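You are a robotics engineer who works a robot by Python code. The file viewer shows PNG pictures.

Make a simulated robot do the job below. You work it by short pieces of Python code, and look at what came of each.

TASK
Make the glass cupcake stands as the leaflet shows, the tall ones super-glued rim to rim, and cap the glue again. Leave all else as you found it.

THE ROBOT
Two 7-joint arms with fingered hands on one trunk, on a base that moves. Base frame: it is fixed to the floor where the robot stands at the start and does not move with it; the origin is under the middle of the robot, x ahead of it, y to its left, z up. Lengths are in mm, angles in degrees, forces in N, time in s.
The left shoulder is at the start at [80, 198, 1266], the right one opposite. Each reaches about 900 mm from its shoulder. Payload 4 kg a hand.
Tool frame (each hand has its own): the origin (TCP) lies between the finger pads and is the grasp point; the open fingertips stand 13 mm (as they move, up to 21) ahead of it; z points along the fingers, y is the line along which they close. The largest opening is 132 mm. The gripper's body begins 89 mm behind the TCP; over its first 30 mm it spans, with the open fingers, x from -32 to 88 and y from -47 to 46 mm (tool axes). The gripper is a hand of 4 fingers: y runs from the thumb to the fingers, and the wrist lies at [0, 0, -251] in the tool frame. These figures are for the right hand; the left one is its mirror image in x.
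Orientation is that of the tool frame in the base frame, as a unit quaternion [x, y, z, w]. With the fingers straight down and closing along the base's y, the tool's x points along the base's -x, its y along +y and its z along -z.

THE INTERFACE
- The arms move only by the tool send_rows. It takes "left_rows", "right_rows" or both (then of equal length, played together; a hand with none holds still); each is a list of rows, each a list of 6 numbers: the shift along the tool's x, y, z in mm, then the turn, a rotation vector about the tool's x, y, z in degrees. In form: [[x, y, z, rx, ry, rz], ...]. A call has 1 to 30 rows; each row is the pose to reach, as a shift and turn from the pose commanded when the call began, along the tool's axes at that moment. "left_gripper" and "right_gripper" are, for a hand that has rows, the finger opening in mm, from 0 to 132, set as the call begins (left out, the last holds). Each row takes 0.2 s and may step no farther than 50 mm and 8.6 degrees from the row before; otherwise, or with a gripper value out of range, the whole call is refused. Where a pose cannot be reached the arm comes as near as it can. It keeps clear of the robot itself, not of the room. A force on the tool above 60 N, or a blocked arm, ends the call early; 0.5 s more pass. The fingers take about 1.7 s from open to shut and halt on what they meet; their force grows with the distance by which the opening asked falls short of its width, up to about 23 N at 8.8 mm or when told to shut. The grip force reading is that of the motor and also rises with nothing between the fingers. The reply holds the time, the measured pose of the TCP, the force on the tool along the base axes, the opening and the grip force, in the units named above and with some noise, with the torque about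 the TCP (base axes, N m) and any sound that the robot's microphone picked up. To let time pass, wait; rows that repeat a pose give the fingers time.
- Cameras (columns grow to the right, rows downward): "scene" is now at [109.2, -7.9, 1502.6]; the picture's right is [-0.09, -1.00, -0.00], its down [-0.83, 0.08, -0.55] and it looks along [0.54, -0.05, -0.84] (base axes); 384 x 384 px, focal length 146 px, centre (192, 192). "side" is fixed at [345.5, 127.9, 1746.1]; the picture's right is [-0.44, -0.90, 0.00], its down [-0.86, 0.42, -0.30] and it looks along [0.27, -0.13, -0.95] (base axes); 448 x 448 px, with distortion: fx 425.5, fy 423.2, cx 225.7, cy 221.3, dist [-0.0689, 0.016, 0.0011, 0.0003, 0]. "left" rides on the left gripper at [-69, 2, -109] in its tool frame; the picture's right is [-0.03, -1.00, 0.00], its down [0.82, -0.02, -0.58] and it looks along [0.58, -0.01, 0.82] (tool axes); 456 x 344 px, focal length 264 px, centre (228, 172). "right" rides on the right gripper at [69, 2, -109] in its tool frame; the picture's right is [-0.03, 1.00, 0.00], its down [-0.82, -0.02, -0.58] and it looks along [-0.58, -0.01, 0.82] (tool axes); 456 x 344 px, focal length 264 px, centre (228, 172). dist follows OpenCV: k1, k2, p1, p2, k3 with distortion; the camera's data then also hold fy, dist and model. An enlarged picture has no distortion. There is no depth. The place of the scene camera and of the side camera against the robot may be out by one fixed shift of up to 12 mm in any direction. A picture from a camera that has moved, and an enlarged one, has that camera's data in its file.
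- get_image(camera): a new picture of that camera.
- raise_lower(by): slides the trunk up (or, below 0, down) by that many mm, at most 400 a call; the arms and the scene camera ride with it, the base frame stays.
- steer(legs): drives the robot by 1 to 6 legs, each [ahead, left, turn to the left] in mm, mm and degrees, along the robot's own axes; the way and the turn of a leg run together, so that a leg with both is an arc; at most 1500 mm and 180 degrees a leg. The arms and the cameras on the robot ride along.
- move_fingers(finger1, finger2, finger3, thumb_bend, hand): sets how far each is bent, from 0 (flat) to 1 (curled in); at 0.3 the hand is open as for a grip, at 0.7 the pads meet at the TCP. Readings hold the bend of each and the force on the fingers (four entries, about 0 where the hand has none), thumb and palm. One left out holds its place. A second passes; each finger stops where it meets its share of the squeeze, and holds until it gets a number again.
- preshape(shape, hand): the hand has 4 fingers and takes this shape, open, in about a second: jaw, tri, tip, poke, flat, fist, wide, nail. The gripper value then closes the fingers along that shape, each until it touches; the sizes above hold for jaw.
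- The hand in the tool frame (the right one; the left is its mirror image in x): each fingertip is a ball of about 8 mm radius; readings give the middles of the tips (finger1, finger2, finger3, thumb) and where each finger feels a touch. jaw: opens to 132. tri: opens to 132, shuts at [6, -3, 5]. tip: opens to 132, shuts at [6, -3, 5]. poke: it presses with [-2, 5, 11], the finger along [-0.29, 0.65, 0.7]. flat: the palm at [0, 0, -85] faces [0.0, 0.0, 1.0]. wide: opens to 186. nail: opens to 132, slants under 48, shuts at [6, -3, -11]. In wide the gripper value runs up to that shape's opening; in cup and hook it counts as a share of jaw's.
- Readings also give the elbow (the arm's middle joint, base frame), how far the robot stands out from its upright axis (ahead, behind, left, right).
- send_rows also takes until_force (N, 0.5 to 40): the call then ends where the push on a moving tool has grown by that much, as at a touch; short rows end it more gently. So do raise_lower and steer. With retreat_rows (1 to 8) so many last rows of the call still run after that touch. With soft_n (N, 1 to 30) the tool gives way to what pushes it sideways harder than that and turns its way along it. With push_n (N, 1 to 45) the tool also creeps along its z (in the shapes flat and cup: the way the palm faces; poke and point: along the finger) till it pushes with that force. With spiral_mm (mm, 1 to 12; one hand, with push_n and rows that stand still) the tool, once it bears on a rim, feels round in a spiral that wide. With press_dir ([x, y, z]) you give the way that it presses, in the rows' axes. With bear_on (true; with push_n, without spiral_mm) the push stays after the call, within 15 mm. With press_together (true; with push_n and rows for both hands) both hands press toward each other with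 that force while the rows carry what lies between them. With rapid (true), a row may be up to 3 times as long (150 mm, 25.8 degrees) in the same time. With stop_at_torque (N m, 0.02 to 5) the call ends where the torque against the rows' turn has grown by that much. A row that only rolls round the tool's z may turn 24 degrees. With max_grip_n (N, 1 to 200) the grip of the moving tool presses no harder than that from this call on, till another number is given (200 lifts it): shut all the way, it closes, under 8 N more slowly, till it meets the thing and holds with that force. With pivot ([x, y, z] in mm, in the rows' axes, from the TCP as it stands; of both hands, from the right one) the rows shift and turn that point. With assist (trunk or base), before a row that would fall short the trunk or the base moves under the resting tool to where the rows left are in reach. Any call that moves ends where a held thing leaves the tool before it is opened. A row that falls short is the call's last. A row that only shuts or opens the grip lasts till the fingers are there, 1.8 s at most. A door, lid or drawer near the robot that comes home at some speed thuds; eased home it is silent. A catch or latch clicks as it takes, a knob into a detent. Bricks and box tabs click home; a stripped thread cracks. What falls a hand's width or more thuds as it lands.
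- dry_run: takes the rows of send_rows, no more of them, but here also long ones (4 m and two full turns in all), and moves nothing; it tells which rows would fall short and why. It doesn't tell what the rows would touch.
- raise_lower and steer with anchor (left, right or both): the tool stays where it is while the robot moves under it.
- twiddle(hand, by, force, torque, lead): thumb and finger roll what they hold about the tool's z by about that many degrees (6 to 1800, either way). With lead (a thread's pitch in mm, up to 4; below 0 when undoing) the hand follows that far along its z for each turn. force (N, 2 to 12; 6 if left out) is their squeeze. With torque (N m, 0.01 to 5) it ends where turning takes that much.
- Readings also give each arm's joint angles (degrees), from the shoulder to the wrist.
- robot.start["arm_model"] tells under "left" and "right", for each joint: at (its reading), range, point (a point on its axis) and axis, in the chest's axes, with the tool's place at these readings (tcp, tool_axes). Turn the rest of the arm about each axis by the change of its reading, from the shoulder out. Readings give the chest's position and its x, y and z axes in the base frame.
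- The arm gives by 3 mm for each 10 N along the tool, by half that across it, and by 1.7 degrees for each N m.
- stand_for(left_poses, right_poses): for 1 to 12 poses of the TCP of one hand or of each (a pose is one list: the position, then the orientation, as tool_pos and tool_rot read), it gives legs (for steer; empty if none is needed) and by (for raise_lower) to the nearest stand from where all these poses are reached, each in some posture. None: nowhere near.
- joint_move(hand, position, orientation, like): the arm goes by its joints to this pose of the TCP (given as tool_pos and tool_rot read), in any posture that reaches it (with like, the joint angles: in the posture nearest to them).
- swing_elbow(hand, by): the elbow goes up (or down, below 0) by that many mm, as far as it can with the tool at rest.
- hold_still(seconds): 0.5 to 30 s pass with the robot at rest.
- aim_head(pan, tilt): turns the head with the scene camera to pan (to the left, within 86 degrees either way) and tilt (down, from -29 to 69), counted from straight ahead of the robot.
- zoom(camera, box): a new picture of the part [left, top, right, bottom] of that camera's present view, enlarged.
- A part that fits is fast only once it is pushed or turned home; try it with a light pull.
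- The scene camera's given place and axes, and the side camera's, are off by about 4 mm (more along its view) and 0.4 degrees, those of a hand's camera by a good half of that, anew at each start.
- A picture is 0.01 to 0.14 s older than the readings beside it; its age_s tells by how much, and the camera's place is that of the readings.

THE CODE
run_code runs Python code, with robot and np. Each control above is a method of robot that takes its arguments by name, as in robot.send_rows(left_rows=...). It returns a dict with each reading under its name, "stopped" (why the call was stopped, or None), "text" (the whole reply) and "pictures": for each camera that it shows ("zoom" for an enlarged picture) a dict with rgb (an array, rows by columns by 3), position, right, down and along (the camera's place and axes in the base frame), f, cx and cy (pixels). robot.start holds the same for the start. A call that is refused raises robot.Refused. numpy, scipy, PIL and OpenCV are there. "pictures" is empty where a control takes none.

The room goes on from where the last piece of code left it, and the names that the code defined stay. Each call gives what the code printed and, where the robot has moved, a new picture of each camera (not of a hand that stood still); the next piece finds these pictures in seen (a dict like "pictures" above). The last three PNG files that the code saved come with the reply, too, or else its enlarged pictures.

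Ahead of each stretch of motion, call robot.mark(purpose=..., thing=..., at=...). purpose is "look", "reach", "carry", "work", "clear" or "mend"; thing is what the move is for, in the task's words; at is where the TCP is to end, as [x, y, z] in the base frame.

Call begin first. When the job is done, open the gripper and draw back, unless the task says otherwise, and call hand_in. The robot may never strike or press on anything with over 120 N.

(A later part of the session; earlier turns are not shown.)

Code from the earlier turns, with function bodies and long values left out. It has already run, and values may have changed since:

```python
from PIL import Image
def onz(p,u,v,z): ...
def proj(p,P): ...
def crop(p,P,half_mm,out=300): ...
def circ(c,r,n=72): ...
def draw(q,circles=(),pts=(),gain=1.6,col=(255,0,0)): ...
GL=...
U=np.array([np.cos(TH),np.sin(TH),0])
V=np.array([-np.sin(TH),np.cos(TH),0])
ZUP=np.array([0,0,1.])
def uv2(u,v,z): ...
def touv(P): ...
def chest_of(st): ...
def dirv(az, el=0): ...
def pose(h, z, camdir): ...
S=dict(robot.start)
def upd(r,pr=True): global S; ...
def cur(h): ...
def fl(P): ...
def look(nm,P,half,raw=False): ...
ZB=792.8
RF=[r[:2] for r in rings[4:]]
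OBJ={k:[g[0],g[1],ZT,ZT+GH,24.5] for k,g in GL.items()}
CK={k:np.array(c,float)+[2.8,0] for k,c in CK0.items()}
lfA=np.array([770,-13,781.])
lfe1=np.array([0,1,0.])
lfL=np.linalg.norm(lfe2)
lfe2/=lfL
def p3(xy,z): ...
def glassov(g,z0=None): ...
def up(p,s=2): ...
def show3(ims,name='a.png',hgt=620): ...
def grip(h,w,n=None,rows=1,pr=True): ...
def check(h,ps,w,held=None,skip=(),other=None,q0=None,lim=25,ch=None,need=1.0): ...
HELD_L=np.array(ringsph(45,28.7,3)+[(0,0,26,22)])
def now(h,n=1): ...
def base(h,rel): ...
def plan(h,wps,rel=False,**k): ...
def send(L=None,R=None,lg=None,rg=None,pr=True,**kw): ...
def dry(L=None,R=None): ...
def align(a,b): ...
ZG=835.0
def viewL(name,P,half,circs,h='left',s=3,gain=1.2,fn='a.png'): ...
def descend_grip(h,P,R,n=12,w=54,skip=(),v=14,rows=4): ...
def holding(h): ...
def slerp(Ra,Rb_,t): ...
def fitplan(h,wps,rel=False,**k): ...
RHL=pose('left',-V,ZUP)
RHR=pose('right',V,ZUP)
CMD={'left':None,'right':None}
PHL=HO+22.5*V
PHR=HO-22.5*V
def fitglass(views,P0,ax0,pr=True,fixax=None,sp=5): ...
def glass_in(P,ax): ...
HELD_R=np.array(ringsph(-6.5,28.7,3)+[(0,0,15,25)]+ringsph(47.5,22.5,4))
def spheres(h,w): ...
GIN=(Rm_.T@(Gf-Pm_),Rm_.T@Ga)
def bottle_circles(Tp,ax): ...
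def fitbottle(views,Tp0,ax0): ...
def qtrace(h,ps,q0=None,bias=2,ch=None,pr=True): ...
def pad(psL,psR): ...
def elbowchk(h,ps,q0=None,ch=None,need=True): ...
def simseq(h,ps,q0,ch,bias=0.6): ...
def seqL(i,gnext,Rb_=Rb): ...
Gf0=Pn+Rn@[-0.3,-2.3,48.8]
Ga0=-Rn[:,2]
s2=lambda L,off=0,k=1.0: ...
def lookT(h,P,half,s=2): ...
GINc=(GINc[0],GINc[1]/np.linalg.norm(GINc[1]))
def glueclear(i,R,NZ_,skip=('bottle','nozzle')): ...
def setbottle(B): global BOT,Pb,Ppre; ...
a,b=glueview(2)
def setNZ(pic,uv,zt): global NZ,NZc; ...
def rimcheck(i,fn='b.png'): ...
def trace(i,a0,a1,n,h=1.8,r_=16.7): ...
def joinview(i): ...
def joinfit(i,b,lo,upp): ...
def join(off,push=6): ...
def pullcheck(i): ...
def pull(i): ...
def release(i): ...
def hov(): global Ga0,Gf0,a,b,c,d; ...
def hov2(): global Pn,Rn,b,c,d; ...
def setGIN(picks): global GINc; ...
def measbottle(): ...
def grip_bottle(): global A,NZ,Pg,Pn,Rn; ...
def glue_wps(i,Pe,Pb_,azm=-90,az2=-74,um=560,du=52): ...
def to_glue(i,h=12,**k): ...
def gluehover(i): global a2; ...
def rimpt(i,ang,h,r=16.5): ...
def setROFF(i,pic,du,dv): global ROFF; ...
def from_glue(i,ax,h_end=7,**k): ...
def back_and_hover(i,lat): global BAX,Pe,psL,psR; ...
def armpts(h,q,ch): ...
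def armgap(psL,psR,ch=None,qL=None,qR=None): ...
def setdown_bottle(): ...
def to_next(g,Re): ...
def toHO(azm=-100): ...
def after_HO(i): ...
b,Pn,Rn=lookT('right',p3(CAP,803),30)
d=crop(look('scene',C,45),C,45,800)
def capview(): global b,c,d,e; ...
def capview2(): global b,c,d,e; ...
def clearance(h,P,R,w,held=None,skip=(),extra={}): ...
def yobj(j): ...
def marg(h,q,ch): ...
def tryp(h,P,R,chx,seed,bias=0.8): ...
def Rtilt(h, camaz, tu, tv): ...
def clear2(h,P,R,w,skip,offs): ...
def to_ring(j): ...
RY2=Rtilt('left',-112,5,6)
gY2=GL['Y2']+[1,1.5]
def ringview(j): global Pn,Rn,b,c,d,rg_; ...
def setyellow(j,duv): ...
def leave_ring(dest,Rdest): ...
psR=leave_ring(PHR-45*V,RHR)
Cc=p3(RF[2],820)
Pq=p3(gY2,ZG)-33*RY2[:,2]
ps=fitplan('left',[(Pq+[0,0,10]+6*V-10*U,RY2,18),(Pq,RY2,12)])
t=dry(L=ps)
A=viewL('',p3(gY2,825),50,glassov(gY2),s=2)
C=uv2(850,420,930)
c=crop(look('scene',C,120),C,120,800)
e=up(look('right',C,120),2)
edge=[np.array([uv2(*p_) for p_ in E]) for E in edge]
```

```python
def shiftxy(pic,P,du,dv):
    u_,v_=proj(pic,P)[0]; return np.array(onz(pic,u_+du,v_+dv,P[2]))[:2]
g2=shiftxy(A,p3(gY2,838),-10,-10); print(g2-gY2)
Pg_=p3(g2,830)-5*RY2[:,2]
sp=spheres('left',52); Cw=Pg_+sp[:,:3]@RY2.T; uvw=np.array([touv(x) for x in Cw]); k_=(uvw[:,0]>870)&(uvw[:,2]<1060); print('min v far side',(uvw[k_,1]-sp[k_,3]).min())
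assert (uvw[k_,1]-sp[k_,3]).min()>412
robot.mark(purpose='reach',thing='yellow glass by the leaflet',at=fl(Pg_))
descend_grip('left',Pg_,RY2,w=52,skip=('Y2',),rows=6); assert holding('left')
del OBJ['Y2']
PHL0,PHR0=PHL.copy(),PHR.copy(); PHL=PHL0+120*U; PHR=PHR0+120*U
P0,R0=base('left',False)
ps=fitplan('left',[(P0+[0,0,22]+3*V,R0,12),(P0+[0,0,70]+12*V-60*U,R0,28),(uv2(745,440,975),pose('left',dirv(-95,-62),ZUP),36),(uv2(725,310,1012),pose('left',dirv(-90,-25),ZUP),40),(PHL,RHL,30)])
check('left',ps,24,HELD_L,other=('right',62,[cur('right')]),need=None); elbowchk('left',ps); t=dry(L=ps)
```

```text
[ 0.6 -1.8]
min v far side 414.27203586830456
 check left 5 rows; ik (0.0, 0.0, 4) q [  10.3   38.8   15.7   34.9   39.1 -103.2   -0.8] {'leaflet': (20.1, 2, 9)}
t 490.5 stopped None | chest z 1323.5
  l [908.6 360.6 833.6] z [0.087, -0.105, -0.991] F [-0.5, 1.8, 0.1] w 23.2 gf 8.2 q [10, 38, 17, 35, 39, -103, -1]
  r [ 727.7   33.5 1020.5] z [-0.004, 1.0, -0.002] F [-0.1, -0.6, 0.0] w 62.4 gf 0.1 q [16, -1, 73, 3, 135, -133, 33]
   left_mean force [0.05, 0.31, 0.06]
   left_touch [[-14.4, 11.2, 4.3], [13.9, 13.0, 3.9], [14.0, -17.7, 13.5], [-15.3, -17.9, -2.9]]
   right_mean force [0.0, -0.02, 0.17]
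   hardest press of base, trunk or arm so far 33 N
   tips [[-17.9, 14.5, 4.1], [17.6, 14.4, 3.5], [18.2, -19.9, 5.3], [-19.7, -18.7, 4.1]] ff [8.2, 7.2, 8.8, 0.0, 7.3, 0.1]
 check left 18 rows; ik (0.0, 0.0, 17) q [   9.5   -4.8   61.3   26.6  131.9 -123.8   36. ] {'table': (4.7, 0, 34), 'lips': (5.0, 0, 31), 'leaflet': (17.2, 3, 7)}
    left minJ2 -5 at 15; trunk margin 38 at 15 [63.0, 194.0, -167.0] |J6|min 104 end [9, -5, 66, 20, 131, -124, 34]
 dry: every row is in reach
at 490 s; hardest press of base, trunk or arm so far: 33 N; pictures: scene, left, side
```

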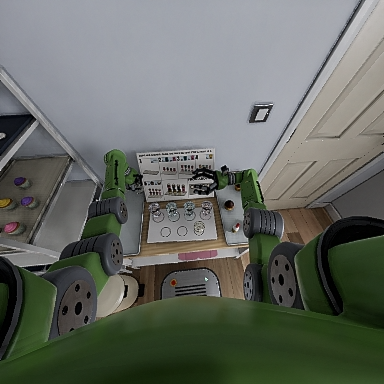

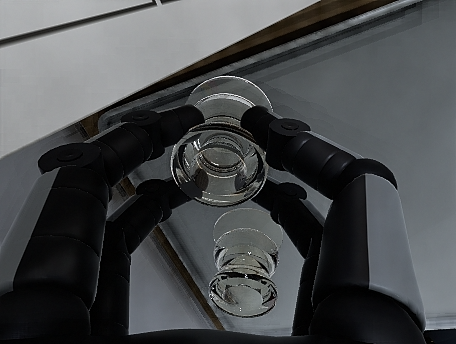

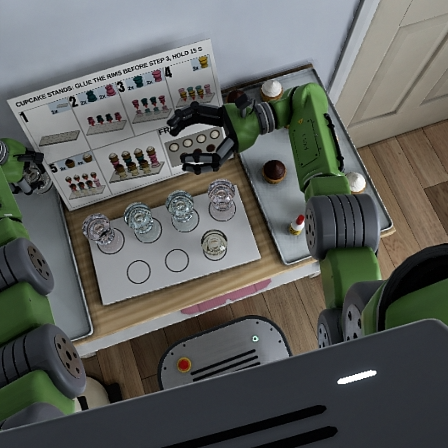

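```python
robot.mark(purpose='carry',thing='yellow glass, to be turned over by a hand-over',at=fl(PHL))
r=send(L=ps); assert holding('left')
hov()
```

```text
t 494.6 stopped None | chest z 1322.1
  l [ 737.   123.8 1018.1] z [-0.004, -1.0, -0.002] F [1.0, -0.4, -2.2] w 22.7 gf 11.9 q [10, -6, 68, 19, 132, -124, 34]
  r [ 727.6   33.3 1020.6] z [0.0, 1.0, -0.002] F [-0.1, -0.2, -1.1] w 62.4 gf 0.0 q [16, -1, 74, 3, 135, -133, 33]
   left_touch [[-13.5, 12.2, 9.7], [15.0, 14.1, 2.1], [14.2, -16.9, 10.9], [-15.1, -16.7, -4.3]]
   hardest press of base, trunk or arm so far 33 N
[ 739.   122.4 1018.7] [ 731.7   74.6 1016.5] [0.1 1.  0. ]
at 495 s; hardest press of base, trunk or arm so far: 33 N; pictures: scene, right, left, side, a.png, b.png
```

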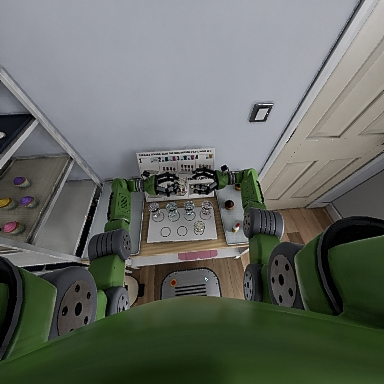

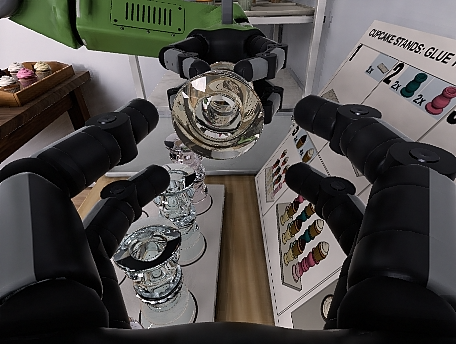

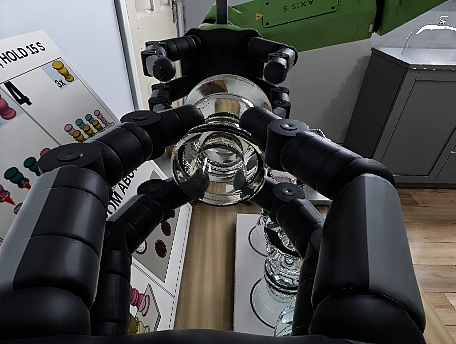

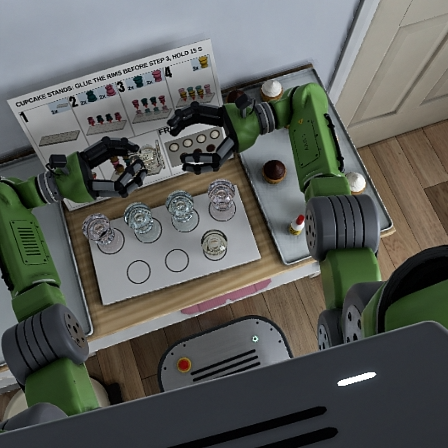

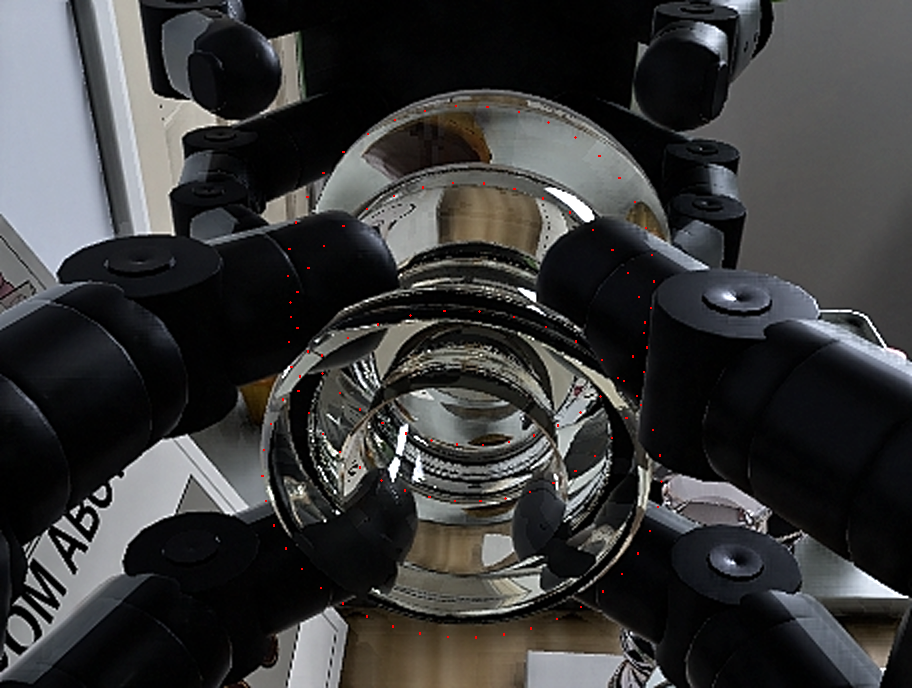

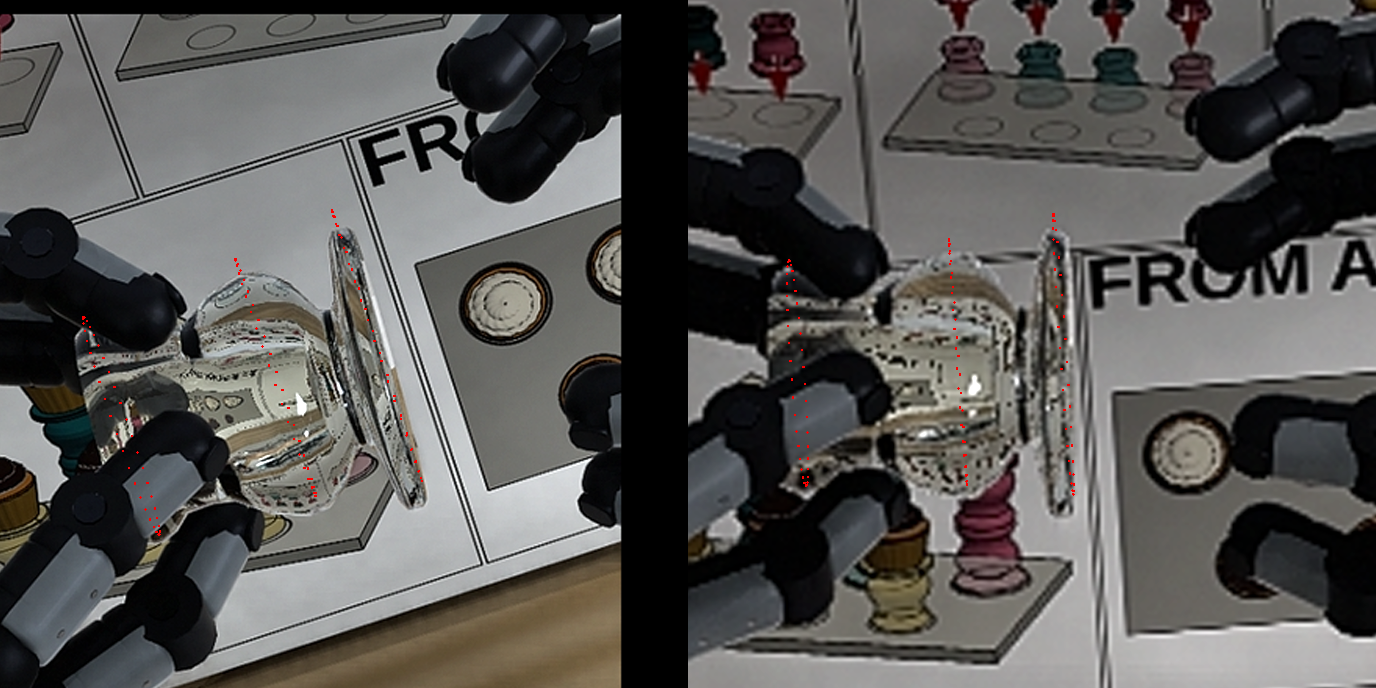

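```python
va=(a,{'foot':[(490,88),(392,116),(317,205),(595,122),(668,225)],'rim':[(260,455),(297,555),(458,622),(612,558),(652,465)]})
vc=(c,{'foot':[(341,228),(416,509),(390,362)],'belly':[(250,271),(298,514)],'rim':[(155,540)]})
vd=(d,{'foot':s2([(1055,230),(1062,517),(1073,370)],688),'belly':s2([(948,255),(952,497)],688),'rim':s2([(790,492)],688)})
Gf,Ga=fitglass([va,vc,vd],Gf0+[-4,0.5,2],Ga0+[0.07,0,0],fixax=0.04); Pn,Rn=now('left'); print(Rn.T@(Gf-Pn),np.round(Rn.T@Ga,3).tolist())
gm=glass_in(Gf,Ga); show3([draw(x,gm,gain=1.3) for x in (a,c,d)],'c.png',688)
assert np.linalg.norm(Gf-Gf0)<8 and Ga@Ga0>0.99
def takeover(Gf,Ga,depth=8.5):
    Rt=align(RHR[:,2],Ga)@RHR; Pt=Gf+depth*Ga
    off=cur('right')[0]-base('right',False)[0]; Pt=Pt-0.5*off
    ps=plan('right',[(Pt-25*Ga,Rt,14),(Pt,Rt,12)])
    r=send(R=ps,rg=66,pr=False); print(' target',Gf+depth*Ga,'got',cur('right')[0])
    return grip('right',0,12,rows=5)
robot.mark(purpose='reach',thing='yellow glass, hand-over to turn it upside down',at=fl(Gf+8.5*Ga))
takeover(Gf,Ga); assert holding('right')
robot.mark(purpose='clear',thing='yellow glass, handed over',at=fl(PHL))
grip('left',56); hov2()
```

```text
foot [ 726.7   76.6 1017.5] axis [0.201, 0.98, -0.015] res [ 1.8  2.1  2.2  0.4 -2.   1.6  0.2 -2.8 -3.1 -0.3 -0.2  0.5 -0.6 -0.3 -0.1  1.5 -0.1  0.4 -0.2 -1.   0.   1.8]
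[ 1.1 -7.  46.9] [0.018, 0.088, -0.996]
   right cmd [ 728.    33.5 1019.9] meas-cmd [-0.4 -0.2  0.7] rot [-0.07, -0.07, -0.07]
 target [ 728.4   84.9 1017.3] got [ 728.1   83.8 1018. ]
t 498.8 stopped None | chest z 1320.9
  l [ 737.6  122.4 1018.9] z [-0.003, -1.0, -0.005] F [0.0, -2.3, -1.0] w 22.6 gf 12.2 q [10, -6, 68, 18, 131, -124, 33]
  r [ 728.2   84.2 1017.9] z [0.093, 0.996, -0.009] F [-0.4, 2.5, 0.0] w 32.9 gf 12.0 q [10, -15, 81, 12, 127, -116, 26]
   left_mean force [0.09, -0.89, -1.66]
   left_touch [[-14.0, 11.5, 9.2], [15.4, 14.1, 2.2], [13.3, -16.6, 12.4], [-14.7, -17.1, -3.9]]
   right_mean force [-0.07, 0.84, 0.05]
   right_touch [[16.1, 22.1, 0.5], [-15.3, 21.5, -3.8], [-15.3, -19.1, 4.9], [15.2, -24.2, -5.5]]
   hardest press of base, trunk or arm so far 33 N
   tips [[18.3, 21.5, 4.5], [-18.1, 20.1, 5.1], [-18.0, -19.0, 3.7], [19.0, -24.3, 4.0]] ff [9.9, 9.1, 11.7, 0.0, 10.0, 0.0]
t 500.1 stopped None | chest z 1320.9
  l [ 738.1  122.4 1019.2] z [-0.005, -1.0, -0.003] F [-0.9, 0.4, 0.2] w 57.3 gf 0.0 q [10, -6, 68, 18, 132, -124, 33]
  r [ 728.2   83.4 1017.8] z [0.092, 0.996, -0.012] F [1.0, -1.5, -0.1] w 32.6 gf 12.0 q [10, -15, 81, 12, 127, -116, 26]
   left_mean force [-0.03, -0.97, -0.61]
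   right_mean force [0.35, 1.12, -0.02]
   right_touch [[16.4, 21.6, 2.5], [-16.3, 22.8, -2.6], [-15.5, -19.6, 5.2], [15.5, -24.5, -6.5]]
   hardest press of base, trunk or arm so far 33 N
   tips [[-17.9, 35.9, 5.2], [18.2, 35.6, 5.2], [18.5, -36.1, 4.8], [-18.2, -36.3, 4.3]] ff [0.1, 0.0, 0.1, 0.0, 0.0, 0.0]
at 500 s; hardest press of base, trunk or arm so far: 33 N; pictures: scene, right, left, side, c.png, b.png, a.png
```

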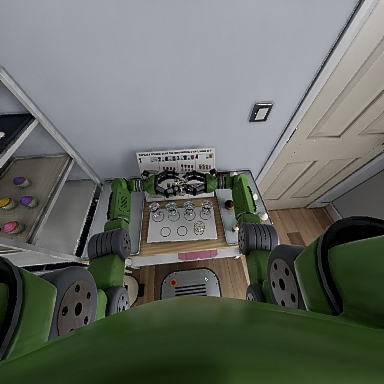

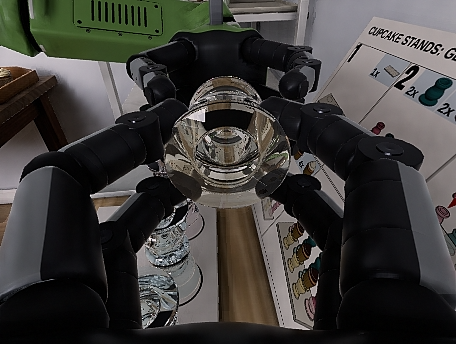

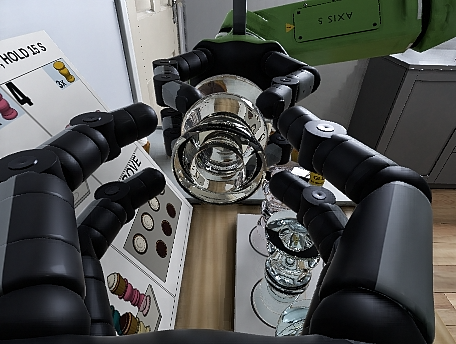

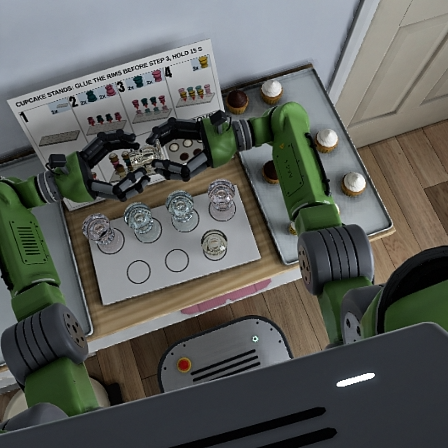

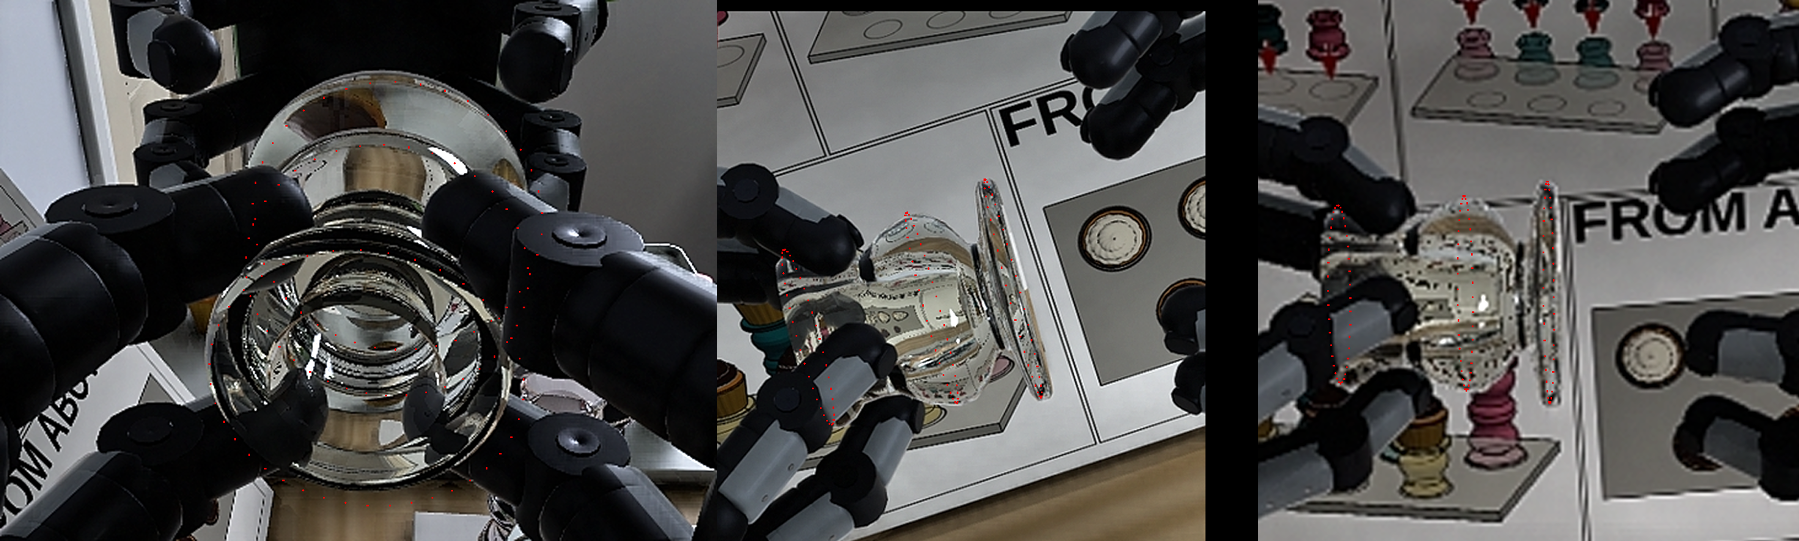

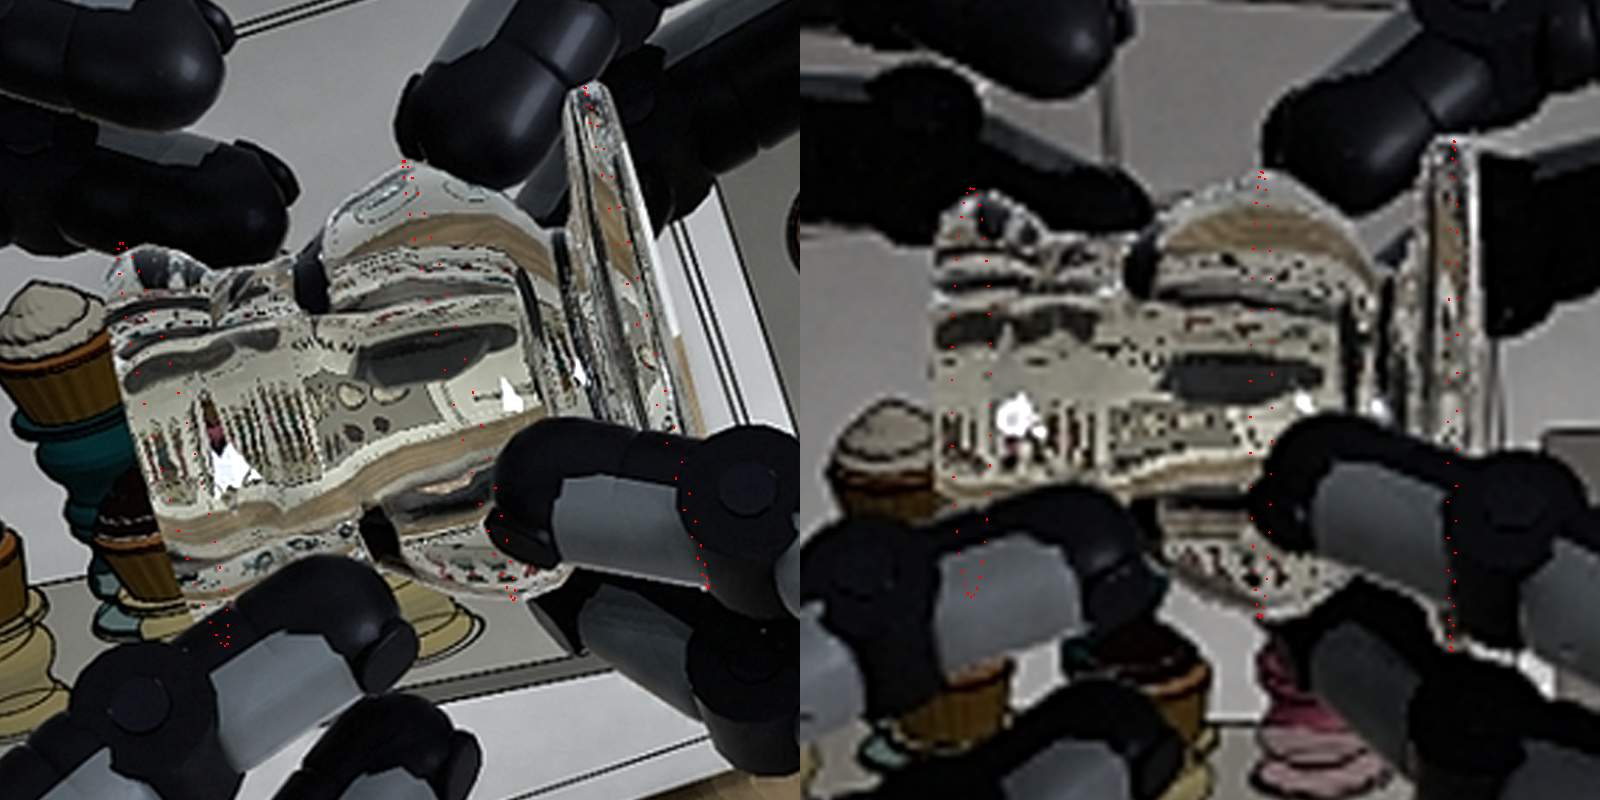

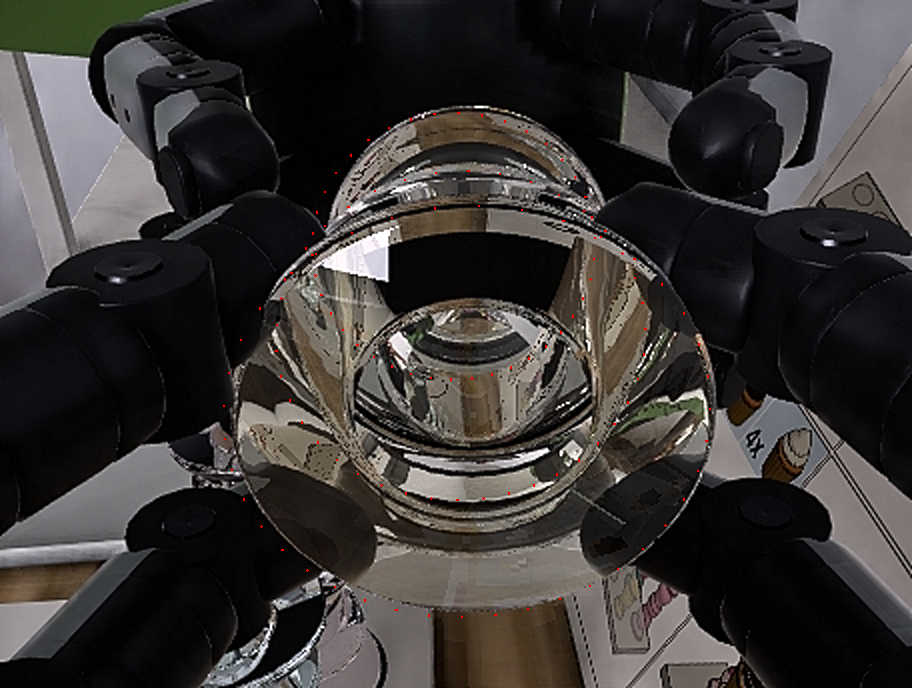

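```python
import inspect
hov2()
print(GINc, GIN)
print(S['right_joint angles'],S['left_joint angles'],S['right_tool_pos'],S['left_tool_pos'])
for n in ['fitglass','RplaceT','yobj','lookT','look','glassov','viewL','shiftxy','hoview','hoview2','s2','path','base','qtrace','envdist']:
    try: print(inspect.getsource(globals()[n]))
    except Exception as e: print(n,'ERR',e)
print({k:np.round(v,1).tolist() for k,v in OBJ.items()})
print(PHL,PHR,RF,GL,CK)
```

```text
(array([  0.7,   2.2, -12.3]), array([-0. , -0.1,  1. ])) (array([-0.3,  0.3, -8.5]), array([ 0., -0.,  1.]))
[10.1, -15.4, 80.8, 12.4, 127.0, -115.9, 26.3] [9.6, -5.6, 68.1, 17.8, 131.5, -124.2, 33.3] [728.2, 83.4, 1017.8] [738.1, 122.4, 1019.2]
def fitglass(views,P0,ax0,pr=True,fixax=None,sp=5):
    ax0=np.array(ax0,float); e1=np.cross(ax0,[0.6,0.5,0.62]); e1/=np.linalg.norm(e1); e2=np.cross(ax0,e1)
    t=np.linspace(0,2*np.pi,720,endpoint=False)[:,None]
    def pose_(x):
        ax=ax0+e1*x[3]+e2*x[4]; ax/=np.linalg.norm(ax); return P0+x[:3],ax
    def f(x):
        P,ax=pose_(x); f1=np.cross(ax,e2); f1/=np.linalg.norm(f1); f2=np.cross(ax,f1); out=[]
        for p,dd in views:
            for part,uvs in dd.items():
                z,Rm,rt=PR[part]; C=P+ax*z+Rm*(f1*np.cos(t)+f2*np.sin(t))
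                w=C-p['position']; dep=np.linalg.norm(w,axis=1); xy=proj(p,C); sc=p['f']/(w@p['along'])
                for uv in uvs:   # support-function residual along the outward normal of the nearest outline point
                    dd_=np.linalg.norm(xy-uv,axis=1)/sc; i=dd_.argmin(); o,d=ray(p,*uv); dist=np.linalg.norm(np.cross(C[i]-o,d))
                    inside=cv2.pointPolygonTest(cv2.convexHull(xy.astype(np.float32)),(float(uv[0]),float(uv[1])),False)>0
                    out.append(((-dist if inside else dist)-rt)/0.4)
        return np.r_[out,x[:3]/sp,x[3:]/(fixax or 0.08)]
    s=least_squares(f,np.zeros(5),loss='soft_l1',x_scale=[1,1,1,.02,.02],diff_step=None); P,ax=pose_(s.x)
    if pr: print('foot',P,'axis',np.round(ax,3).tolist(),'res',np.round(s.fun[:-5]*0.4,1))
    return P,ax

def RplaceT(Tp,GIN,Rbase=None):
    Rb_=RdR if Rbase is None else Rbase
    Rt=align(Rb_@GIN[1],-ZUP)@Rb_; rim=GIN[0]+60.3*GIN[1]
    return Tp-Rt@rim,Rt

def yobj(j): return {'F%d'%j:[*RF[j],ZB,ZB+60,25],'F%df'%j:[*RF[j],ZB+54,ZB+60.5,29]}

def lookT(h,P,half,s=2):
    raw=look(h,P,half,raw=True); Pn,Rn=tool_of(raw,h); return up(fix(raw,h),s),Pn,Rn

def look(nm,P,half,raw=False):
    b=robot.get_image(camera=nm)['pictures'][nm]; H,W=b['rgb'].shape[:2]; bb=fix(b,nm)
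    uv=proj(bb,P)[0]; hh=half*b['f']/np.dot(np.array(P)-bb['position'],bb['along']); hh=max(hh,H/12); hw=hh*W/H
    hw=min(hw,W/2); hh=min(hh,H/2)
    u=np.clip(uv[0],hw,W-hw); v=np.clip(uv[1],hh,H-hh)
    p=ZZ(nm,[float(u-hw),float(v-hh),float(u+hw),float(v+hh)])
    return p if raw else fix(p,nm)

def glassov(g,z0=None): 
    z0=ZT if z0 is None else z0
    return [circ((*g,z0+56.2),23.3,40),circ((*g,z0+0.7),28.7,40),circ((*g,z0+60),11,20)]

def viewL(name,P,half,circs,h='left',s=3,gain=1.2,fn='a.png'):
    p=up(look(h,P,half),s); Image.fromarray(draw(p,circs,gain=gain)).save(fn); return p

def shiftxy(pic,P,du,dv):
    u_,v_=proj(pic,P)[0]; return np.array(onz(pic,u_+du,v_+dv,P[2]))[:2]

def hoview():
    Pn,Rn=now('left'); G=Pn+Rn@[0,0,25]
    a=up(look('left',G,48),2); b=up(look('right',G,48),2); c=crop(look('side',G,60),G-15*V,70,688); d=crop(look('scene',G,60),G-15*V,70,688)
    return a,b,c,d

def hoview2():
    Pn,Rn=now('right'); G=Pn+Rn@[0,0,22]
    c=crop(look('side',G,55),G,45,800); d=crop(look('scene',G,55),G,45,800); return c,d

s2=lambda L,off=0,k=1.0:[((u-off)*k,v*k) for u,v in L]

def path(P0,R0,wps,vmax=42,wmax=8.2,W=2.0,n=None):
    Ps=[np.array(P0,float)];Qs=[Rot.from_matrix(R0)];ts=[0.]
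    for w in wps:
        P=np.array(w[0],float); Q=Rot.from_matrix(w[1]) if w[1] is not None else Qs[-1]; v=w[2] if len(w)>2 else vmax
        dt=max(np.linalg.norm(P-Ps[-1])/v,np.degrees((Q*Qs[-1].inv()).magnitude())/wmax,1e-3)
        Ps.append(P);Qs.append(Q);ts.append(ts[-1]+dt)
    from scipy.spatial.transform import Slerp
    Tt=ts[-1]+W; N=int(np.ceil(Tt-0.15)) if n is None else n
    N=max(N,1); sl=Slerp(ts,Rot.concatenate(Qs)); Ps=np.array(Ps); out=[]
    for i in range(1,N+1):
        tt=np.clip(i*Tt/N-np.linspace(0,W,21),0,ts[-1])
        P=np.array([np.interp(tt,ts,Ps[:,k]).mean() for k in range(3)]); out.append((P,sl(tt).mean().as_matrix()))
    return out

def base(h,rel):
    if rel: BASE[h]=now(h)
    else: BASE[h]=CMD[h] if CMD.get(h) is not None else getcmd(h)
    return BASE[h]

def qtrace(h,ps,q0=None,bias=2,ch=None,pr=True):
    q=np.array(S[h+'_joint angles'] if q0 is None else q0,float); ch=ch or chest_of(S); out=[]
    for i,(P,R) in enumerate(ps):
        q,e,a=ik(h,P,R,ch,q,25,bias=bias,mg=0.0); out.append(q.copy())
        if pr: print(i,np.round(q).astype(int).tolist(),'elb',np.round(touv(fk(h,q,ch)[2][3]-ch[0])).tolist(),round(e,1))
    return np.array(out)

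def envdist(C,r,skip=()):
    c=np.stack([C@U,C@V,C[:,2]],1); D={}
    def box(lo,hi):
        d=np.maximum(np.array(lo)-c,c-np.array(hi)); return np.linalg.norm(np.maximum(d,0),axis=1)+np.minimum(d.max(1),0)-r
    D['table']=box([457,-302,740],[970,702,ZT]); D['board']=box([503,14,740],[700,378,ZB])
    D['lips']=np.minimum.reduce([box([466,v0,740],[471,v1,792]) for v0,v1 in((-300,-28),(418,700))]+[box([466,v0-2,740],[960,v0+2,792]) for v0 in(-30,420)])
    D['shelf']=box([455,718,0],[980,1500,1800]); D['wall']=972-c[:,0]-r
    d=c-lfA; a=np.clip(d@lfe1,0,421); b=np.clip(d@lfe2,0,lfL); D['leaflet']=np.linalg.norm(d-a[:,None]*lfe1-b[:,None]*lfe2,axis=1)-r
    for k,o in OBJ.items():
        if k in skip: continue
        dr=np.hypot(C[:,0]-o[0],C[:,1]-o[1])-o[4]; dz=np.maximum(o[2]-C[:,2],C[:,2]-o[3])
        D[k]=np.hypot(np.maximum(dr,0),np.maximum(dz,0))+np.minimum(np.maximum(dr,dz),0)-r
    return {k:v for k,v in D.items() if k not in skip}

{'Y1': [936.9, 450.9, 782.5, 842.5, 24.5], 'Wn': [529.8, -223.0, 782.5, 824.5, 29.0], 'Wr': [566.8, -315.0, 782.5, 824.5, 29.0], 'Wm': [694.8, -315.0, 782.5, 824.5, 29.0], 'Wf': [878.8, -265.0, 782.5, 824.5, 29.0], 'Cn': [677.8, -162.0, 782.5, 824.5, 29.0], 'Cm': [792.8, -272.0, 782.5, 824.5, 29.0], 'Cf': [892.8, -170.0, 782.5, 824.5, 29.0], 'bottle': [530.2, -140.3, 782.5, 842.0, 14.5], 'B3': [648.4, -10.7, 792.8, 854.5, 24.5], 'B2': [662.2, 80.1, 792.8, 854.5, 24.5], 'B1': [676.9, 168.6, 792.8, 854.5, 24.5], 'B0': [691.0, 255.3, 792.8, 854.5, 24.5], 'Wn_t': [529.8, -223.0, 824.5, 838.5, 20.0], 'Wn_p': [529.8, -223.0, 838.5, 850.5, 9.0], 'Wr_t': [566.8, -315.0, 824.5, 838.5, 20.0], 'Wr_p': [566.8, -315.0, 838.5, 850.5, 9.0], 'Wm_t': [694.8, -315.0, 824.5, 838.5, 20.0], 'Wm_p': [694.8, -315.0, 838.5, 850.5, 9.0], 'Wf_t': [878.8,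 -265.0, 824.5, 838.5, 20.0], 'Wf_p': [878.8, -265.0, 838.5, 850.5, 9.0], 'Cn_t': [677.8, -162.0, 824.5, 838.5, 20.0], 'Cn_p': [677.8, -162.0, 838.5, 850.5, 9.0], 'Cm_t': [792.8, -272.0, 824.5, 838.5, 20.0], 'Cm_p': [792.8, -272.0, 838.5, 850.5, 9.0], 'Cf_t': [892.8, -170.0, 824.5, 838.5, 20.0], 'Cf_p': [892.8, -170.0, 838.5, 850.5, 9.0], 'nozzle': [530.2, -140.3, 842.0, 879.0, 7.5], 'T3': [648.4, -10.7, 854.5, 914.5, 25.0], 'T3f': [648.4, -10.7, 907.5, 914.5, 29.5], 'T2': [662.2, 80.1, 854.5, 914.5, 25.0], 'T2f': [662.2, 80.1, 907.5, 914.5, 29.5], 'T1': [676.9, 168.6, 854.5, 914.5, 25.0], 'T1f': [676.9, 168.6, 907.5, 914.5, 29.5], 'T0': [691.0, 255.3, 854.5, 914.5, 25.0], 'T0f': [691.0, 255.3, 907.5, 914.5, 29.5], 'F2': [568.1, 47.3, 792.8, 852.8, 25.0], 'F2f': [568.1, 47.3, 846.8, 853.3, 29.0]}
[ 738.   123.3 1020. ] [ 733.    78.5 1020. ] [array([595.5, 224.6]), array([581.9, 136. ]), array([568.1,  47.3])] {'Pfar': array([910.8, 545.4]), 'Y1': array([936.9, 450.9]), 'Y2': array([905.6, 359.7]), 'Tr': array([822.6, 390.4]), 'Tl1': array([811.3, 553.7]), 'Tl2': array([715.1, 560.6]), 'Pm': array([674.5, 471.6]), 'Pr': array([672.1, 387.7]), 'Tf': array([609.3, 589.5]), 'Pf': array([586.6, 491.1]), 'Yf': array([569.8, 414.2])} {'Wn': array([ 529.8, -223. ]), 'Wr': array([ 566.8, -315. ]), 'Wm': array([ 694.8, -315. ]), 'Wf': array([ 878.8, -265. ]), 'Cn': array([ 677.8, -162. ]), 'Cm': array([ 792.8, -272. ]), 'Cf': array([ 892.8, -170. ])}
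at 500 s; hardest press of base, trunk or arm so far: 33 N; pictures: b.png, a.png
```

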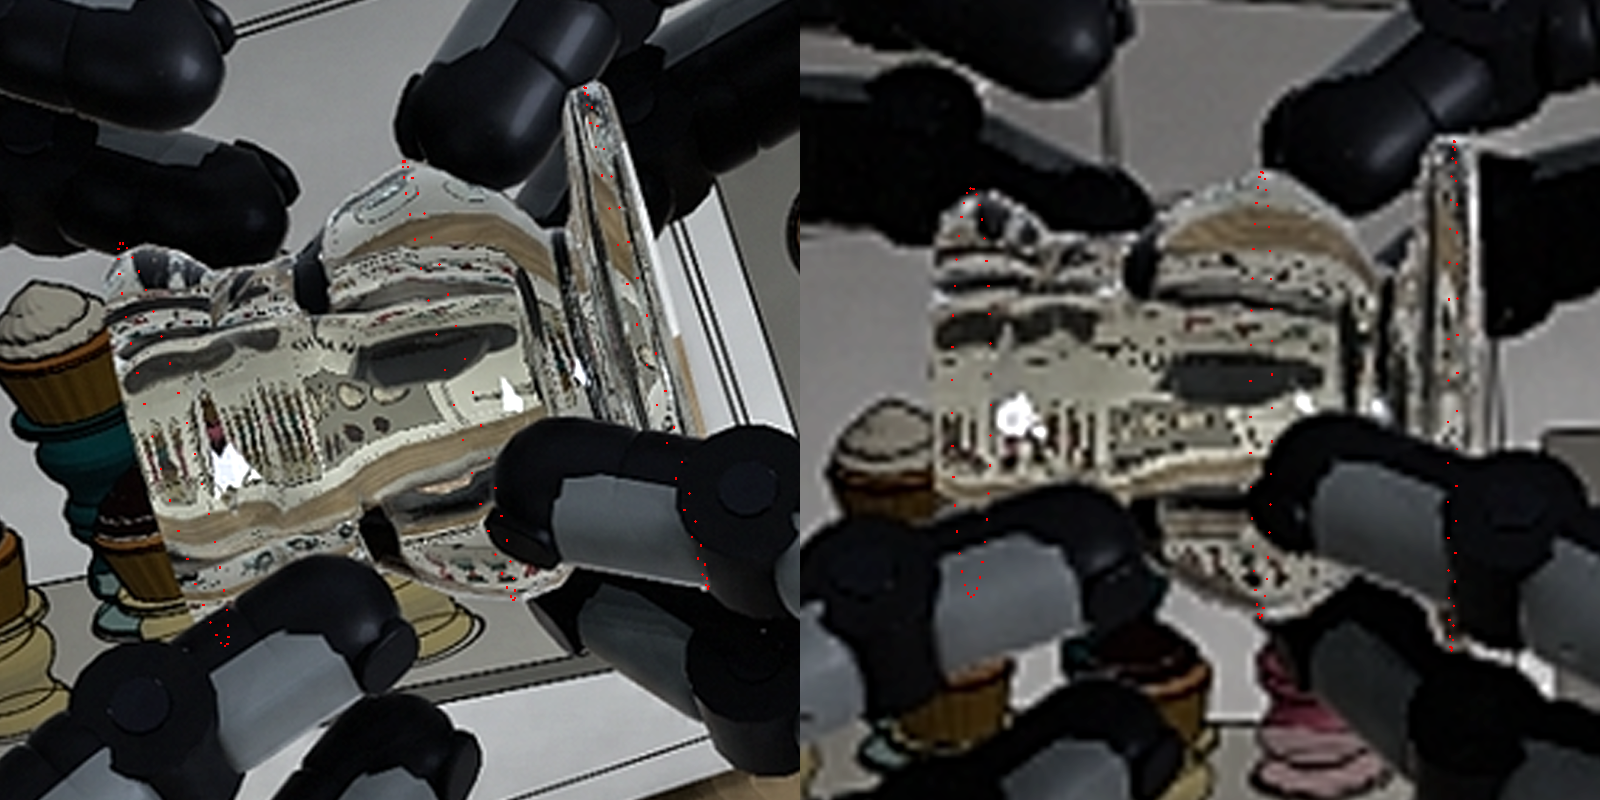

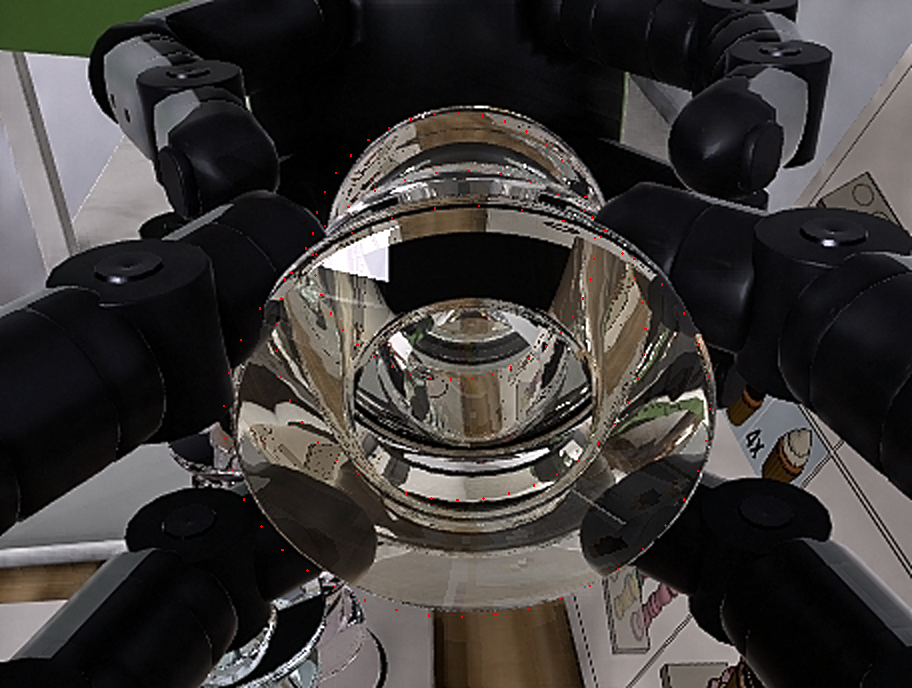

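```python
setGIN({'foot':[(474,195),(233,430),(474,610),(716,430),(285,272),(665,275),(300,552),(660,548)],'rim':[(467,105),(375,143),(560,143),(332,208),(600,205)]})
Image.fromarray(draw(b,glass_in(Pn+Rn@GINc[0],Rn@GINc[1]),gain=1.3)).save('a.png')
psR=to_ring(1)
print(HELD_R.shape)
check('right',psR,-20 if False else 20,held=HELD_R,need=None)
elbowchk('right',psR,need=False)
qtrace('right',psR,bias=0.3)
print(chest_of(S))
```

```text
foot [ 729.4   72.6 1017.4] axis [0.175, 0.985, 0.004] res [ 0.1 -0.3 -0.2 -0.1  0.1 -0.3 -0.   1.   0.2 -0.2 -0.2  0.4  0.2]
[  1.1   2.8 -11. ] [0.015, -0.026, 1.0]
(17, 4)
 check right 25 rows; ik (0.0, 0.0, 24) q [ -36.3  -24.4   54.7   78.4   52.2 -136.7   -1.7] {'table': (19.6, 24, 43), 'board': (9.3, 24, 43), 'F2': (23.8, 24, 11), 'F2f': (20.0, 24, 11)}
    right minJ2 -34 at 17; trunk margin 15 at 10 [18.0, 198.0, -156.0] |J6|min 116 end [-36, -24, 54, 79, 53, -137, -1]
0 [10, -15, 80, 13, 127, -116, 26] elb [202.0, -218.0, -201.0] 0.0
1 [11, -14, 79, 13, 127, -117, 27] elb [203.0, -221.0, -202.0] 0.0
2 [12, -14, 78, 13, 128, -119, 28] elb [204.0, -223.0, -202.0] 0.0
3 [13, -13, 78, 14, 128, -122, 29] elb [206.0, -225.0, -201.0] 0.0
4 [12, -12, 79, 15, 127, -126, 29] elb [208.0, -225.0, -198.0] 0.0
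5 [11, -12, 80, 17, 124, -130, 29] elb [209.0, -222.0, -193.0] 0.0
6 [10, -13, 82, 18, 122, -135, 29] elb [209.0, -218.0, -189.0] 0.0
7 [8, -14, 85, 21, 120, -138, 29] elb [207.0, -213.0, -184.0] 0.0
8 [5, -16, 88, 23, 117, -142, 28] elb [203.0, -208.0, -180.0] 0.0
9 [3, -18, 90, 26, 114, -145, 28] elb [197.0, -202.0, -177.0] 0.0
10 [-1, -21, 93, 29, 111, -148, 27] elb [190.0, -195.0, -174.0] 0.0
11 [-4, -24, 95, 33, 107, -150, 26] elb [182.0, -189.0, -174.0] 0.0
12 [-8, -26, 95, 38, 103, -152, 25] elb [174.0, -183.0, -178.0] 0.0
13 [-12, -28, 94, 44, 97, -153, 23] elb [165.0, -178.0, -184.0] 0.0
14 [-17, -31, 93, 50, 91, -154, 21] elb [155.0, -173.0, -191.0] 0.0
15 [-22, -32, 90, 56, 85, -155, 19] elb [145.0, -169.0, -200.0] 0.0
16 [-28, -33, 87, 62, 78, -155, 17] elb [135.0, -167.0, -211.0] 0.0
17 [-34, -34, 83, 68, 71, -155, 15] elb [126.0, -165.0, -223.0] 0.0
18 [-37, -32, 77, 72, 66, -154, 12] elb [121.0, -165.0, -236.0] 0.0
19 [-37, -30, 71, 75, 62, -150, 9] elb [120.0, -166.0, -250.0] 0.0
20 [-37, -28, 64, 77, 59, -146, 5] elb [120.0, -166.0, -262.0] 0.0
21 [-36, -26, 60, 78, 56, -142, 2] elb [119.0, -167.0, -270.0] 0.0
22 [-36, -25, 57, 78, 54, -139, 0] elb [117.0, -168.0, -275.0] 0.0
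23 [-36, -25, 56, 78, 53, -137, -1] elb [116.0, -169.0, -278.0] 0.0
24 [-36, -25, 55, 78, 52, -136, -2] elb [116.0, -169.0, -279.0] 0.0
(array([ 221.8,  156.9, 1320.9]), array([[ 1. ,  0.1,  0. ],
       [-0.1,  1. , -0. ],
       [-0. , -0. ,  1. ]]))
at 500 s; hardest press of base, trunk or arm so far: 33 N; pictures: a.png
```

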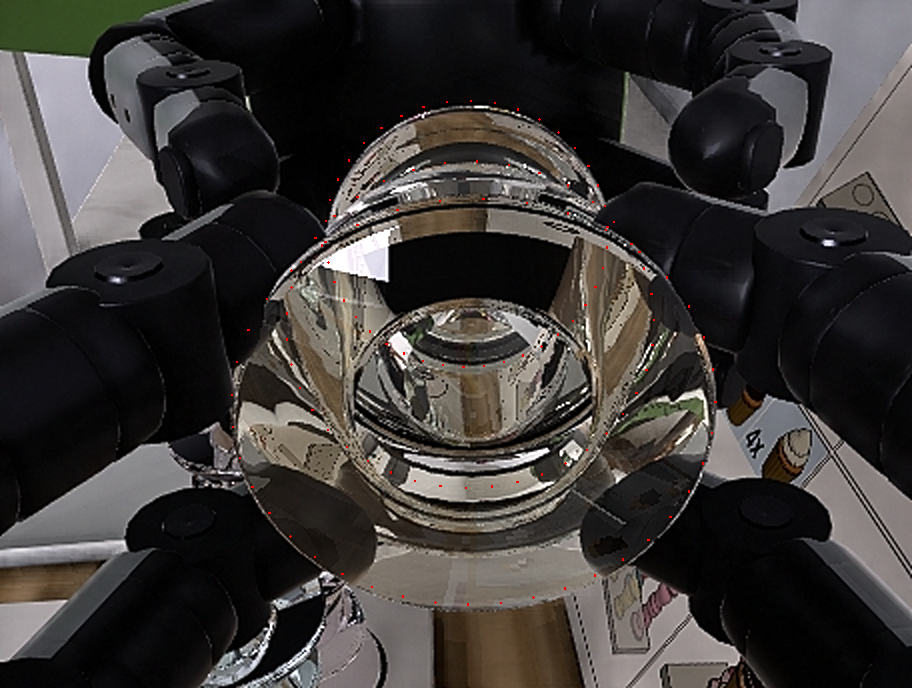

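```python
print(ZG)
g=GL['Y1']
for tu in (7,9,11):
    RL=Rtilt('left',-90,tu,0)
    print(tu,tryp('left',p3(g,830)-5*RL[:,2],RL,chest_of(S),S['left_joint angles']), tryp('left',p3(g,ZG)-33*RL[:,2],RL,chest_of(S),S['left_joint angles']))
RL=Rtilt('left',-90,9,0)
PL0,RL0=base('left',False); Ph=p3(g,ZG)-33*RL[:,2]
psL=fitplan('left',[(PL0+42*V,RL0,10),((PL0+42*V)*0.45+p3(g,1000)*0.55-30*U,slerp(RL0,RL,0.55),34),(Ph-70*RL[:,2],RL,34),(Ph,RL,18)])
psL,psR2=pad(psL,psR)
check('left',psL,56,other=('right',-20,psR2),need=None); elbowchk('left',psL,need=False); armgap(psL,psR2)
print(len(psL),len(psR))
dry(L=psL,R=psR2)
```

```text
835.0
7 [17, 55, 4, 23, 28, -89, 9] e0 m169 [17, 47, 15, 28, 33, -99, 13] e0 m157
9 [17, 48, 10, 26, 29, -90, 9] e0 m159 [17, 42, 20, 30, 33, -99, 13] e0 m148
11 [17, 43, 15, 28, 30, -90, 9] e0 m151 [17, 38, 24, 31, 33, -98, 12] e0 m140
 check left 25 rows; ik (0.0, 0.0, 24) q [  17.    43.5   13.6   35.7   34.1 -101.3   14.1] {'Y1': (15.9, 24, 0), 'otherhand': (9.4, 0, 10)}
    left minJ2 -5 at 0; trunk margin 40 at 0 [65.0, 196.0, -167.0] |J6|min 100 end [17, 42, 17, 32, 33, -100, 13]
    arm gap 135 at row 19 (np.int64(7), np.int64(19))
25 25
 dry: every row is in reach
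at 500 s; hardest press of base, trunk or arm so far: 33 N; pictures: scene, side
```

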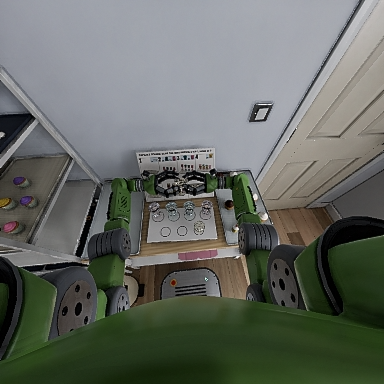

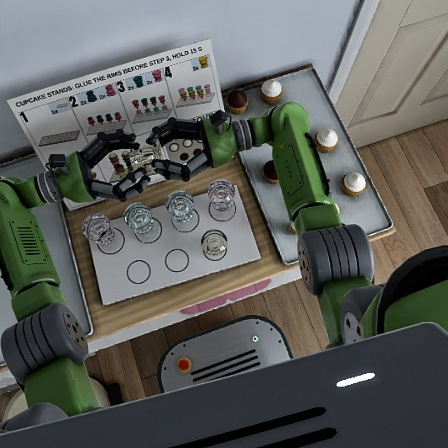

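```python
robot.mark(purpose='carry',thing='second yellow glass, upside down to the middle front ring',at=fl(psR[-1][0]))
r=send(L=psL,R=psR2,lg=56)
print(r['stopped'])
ringview(1)
```

```text
t 506.2 stopped None | chest z 1319.0
  l [932.1 451.  867.2] z [0.154, 0.001, -0.988] F [-0.3, 0.1, 0.2] w 57.2 gf 0.1 q [17, 40, 23, 29, 33, -100, 13]
  r [582.5 134.2 854.9] z [0.015, 0.025, -1.0] F [-0.3, 0.9, 0.5] w 32.6 gf 12.5 q [-36, -28, 62, 74, 50, -134, -3]
   right_touch [[16.2, 20.9, 2.6], [-15.7, 21.5, -3.7], [-15.3, -19.2, 3.5], [15.4, -24.6, -6.2]]
   hardest press of base, trunk or arm so far 33 N
None
rim [581.7 134.1 803.9] ring [581.9 136. ]
at 506 s; hardest press of base, trunk or arm so far: 33 N; pictures: scene, right, left, side, a.png, b.png
```

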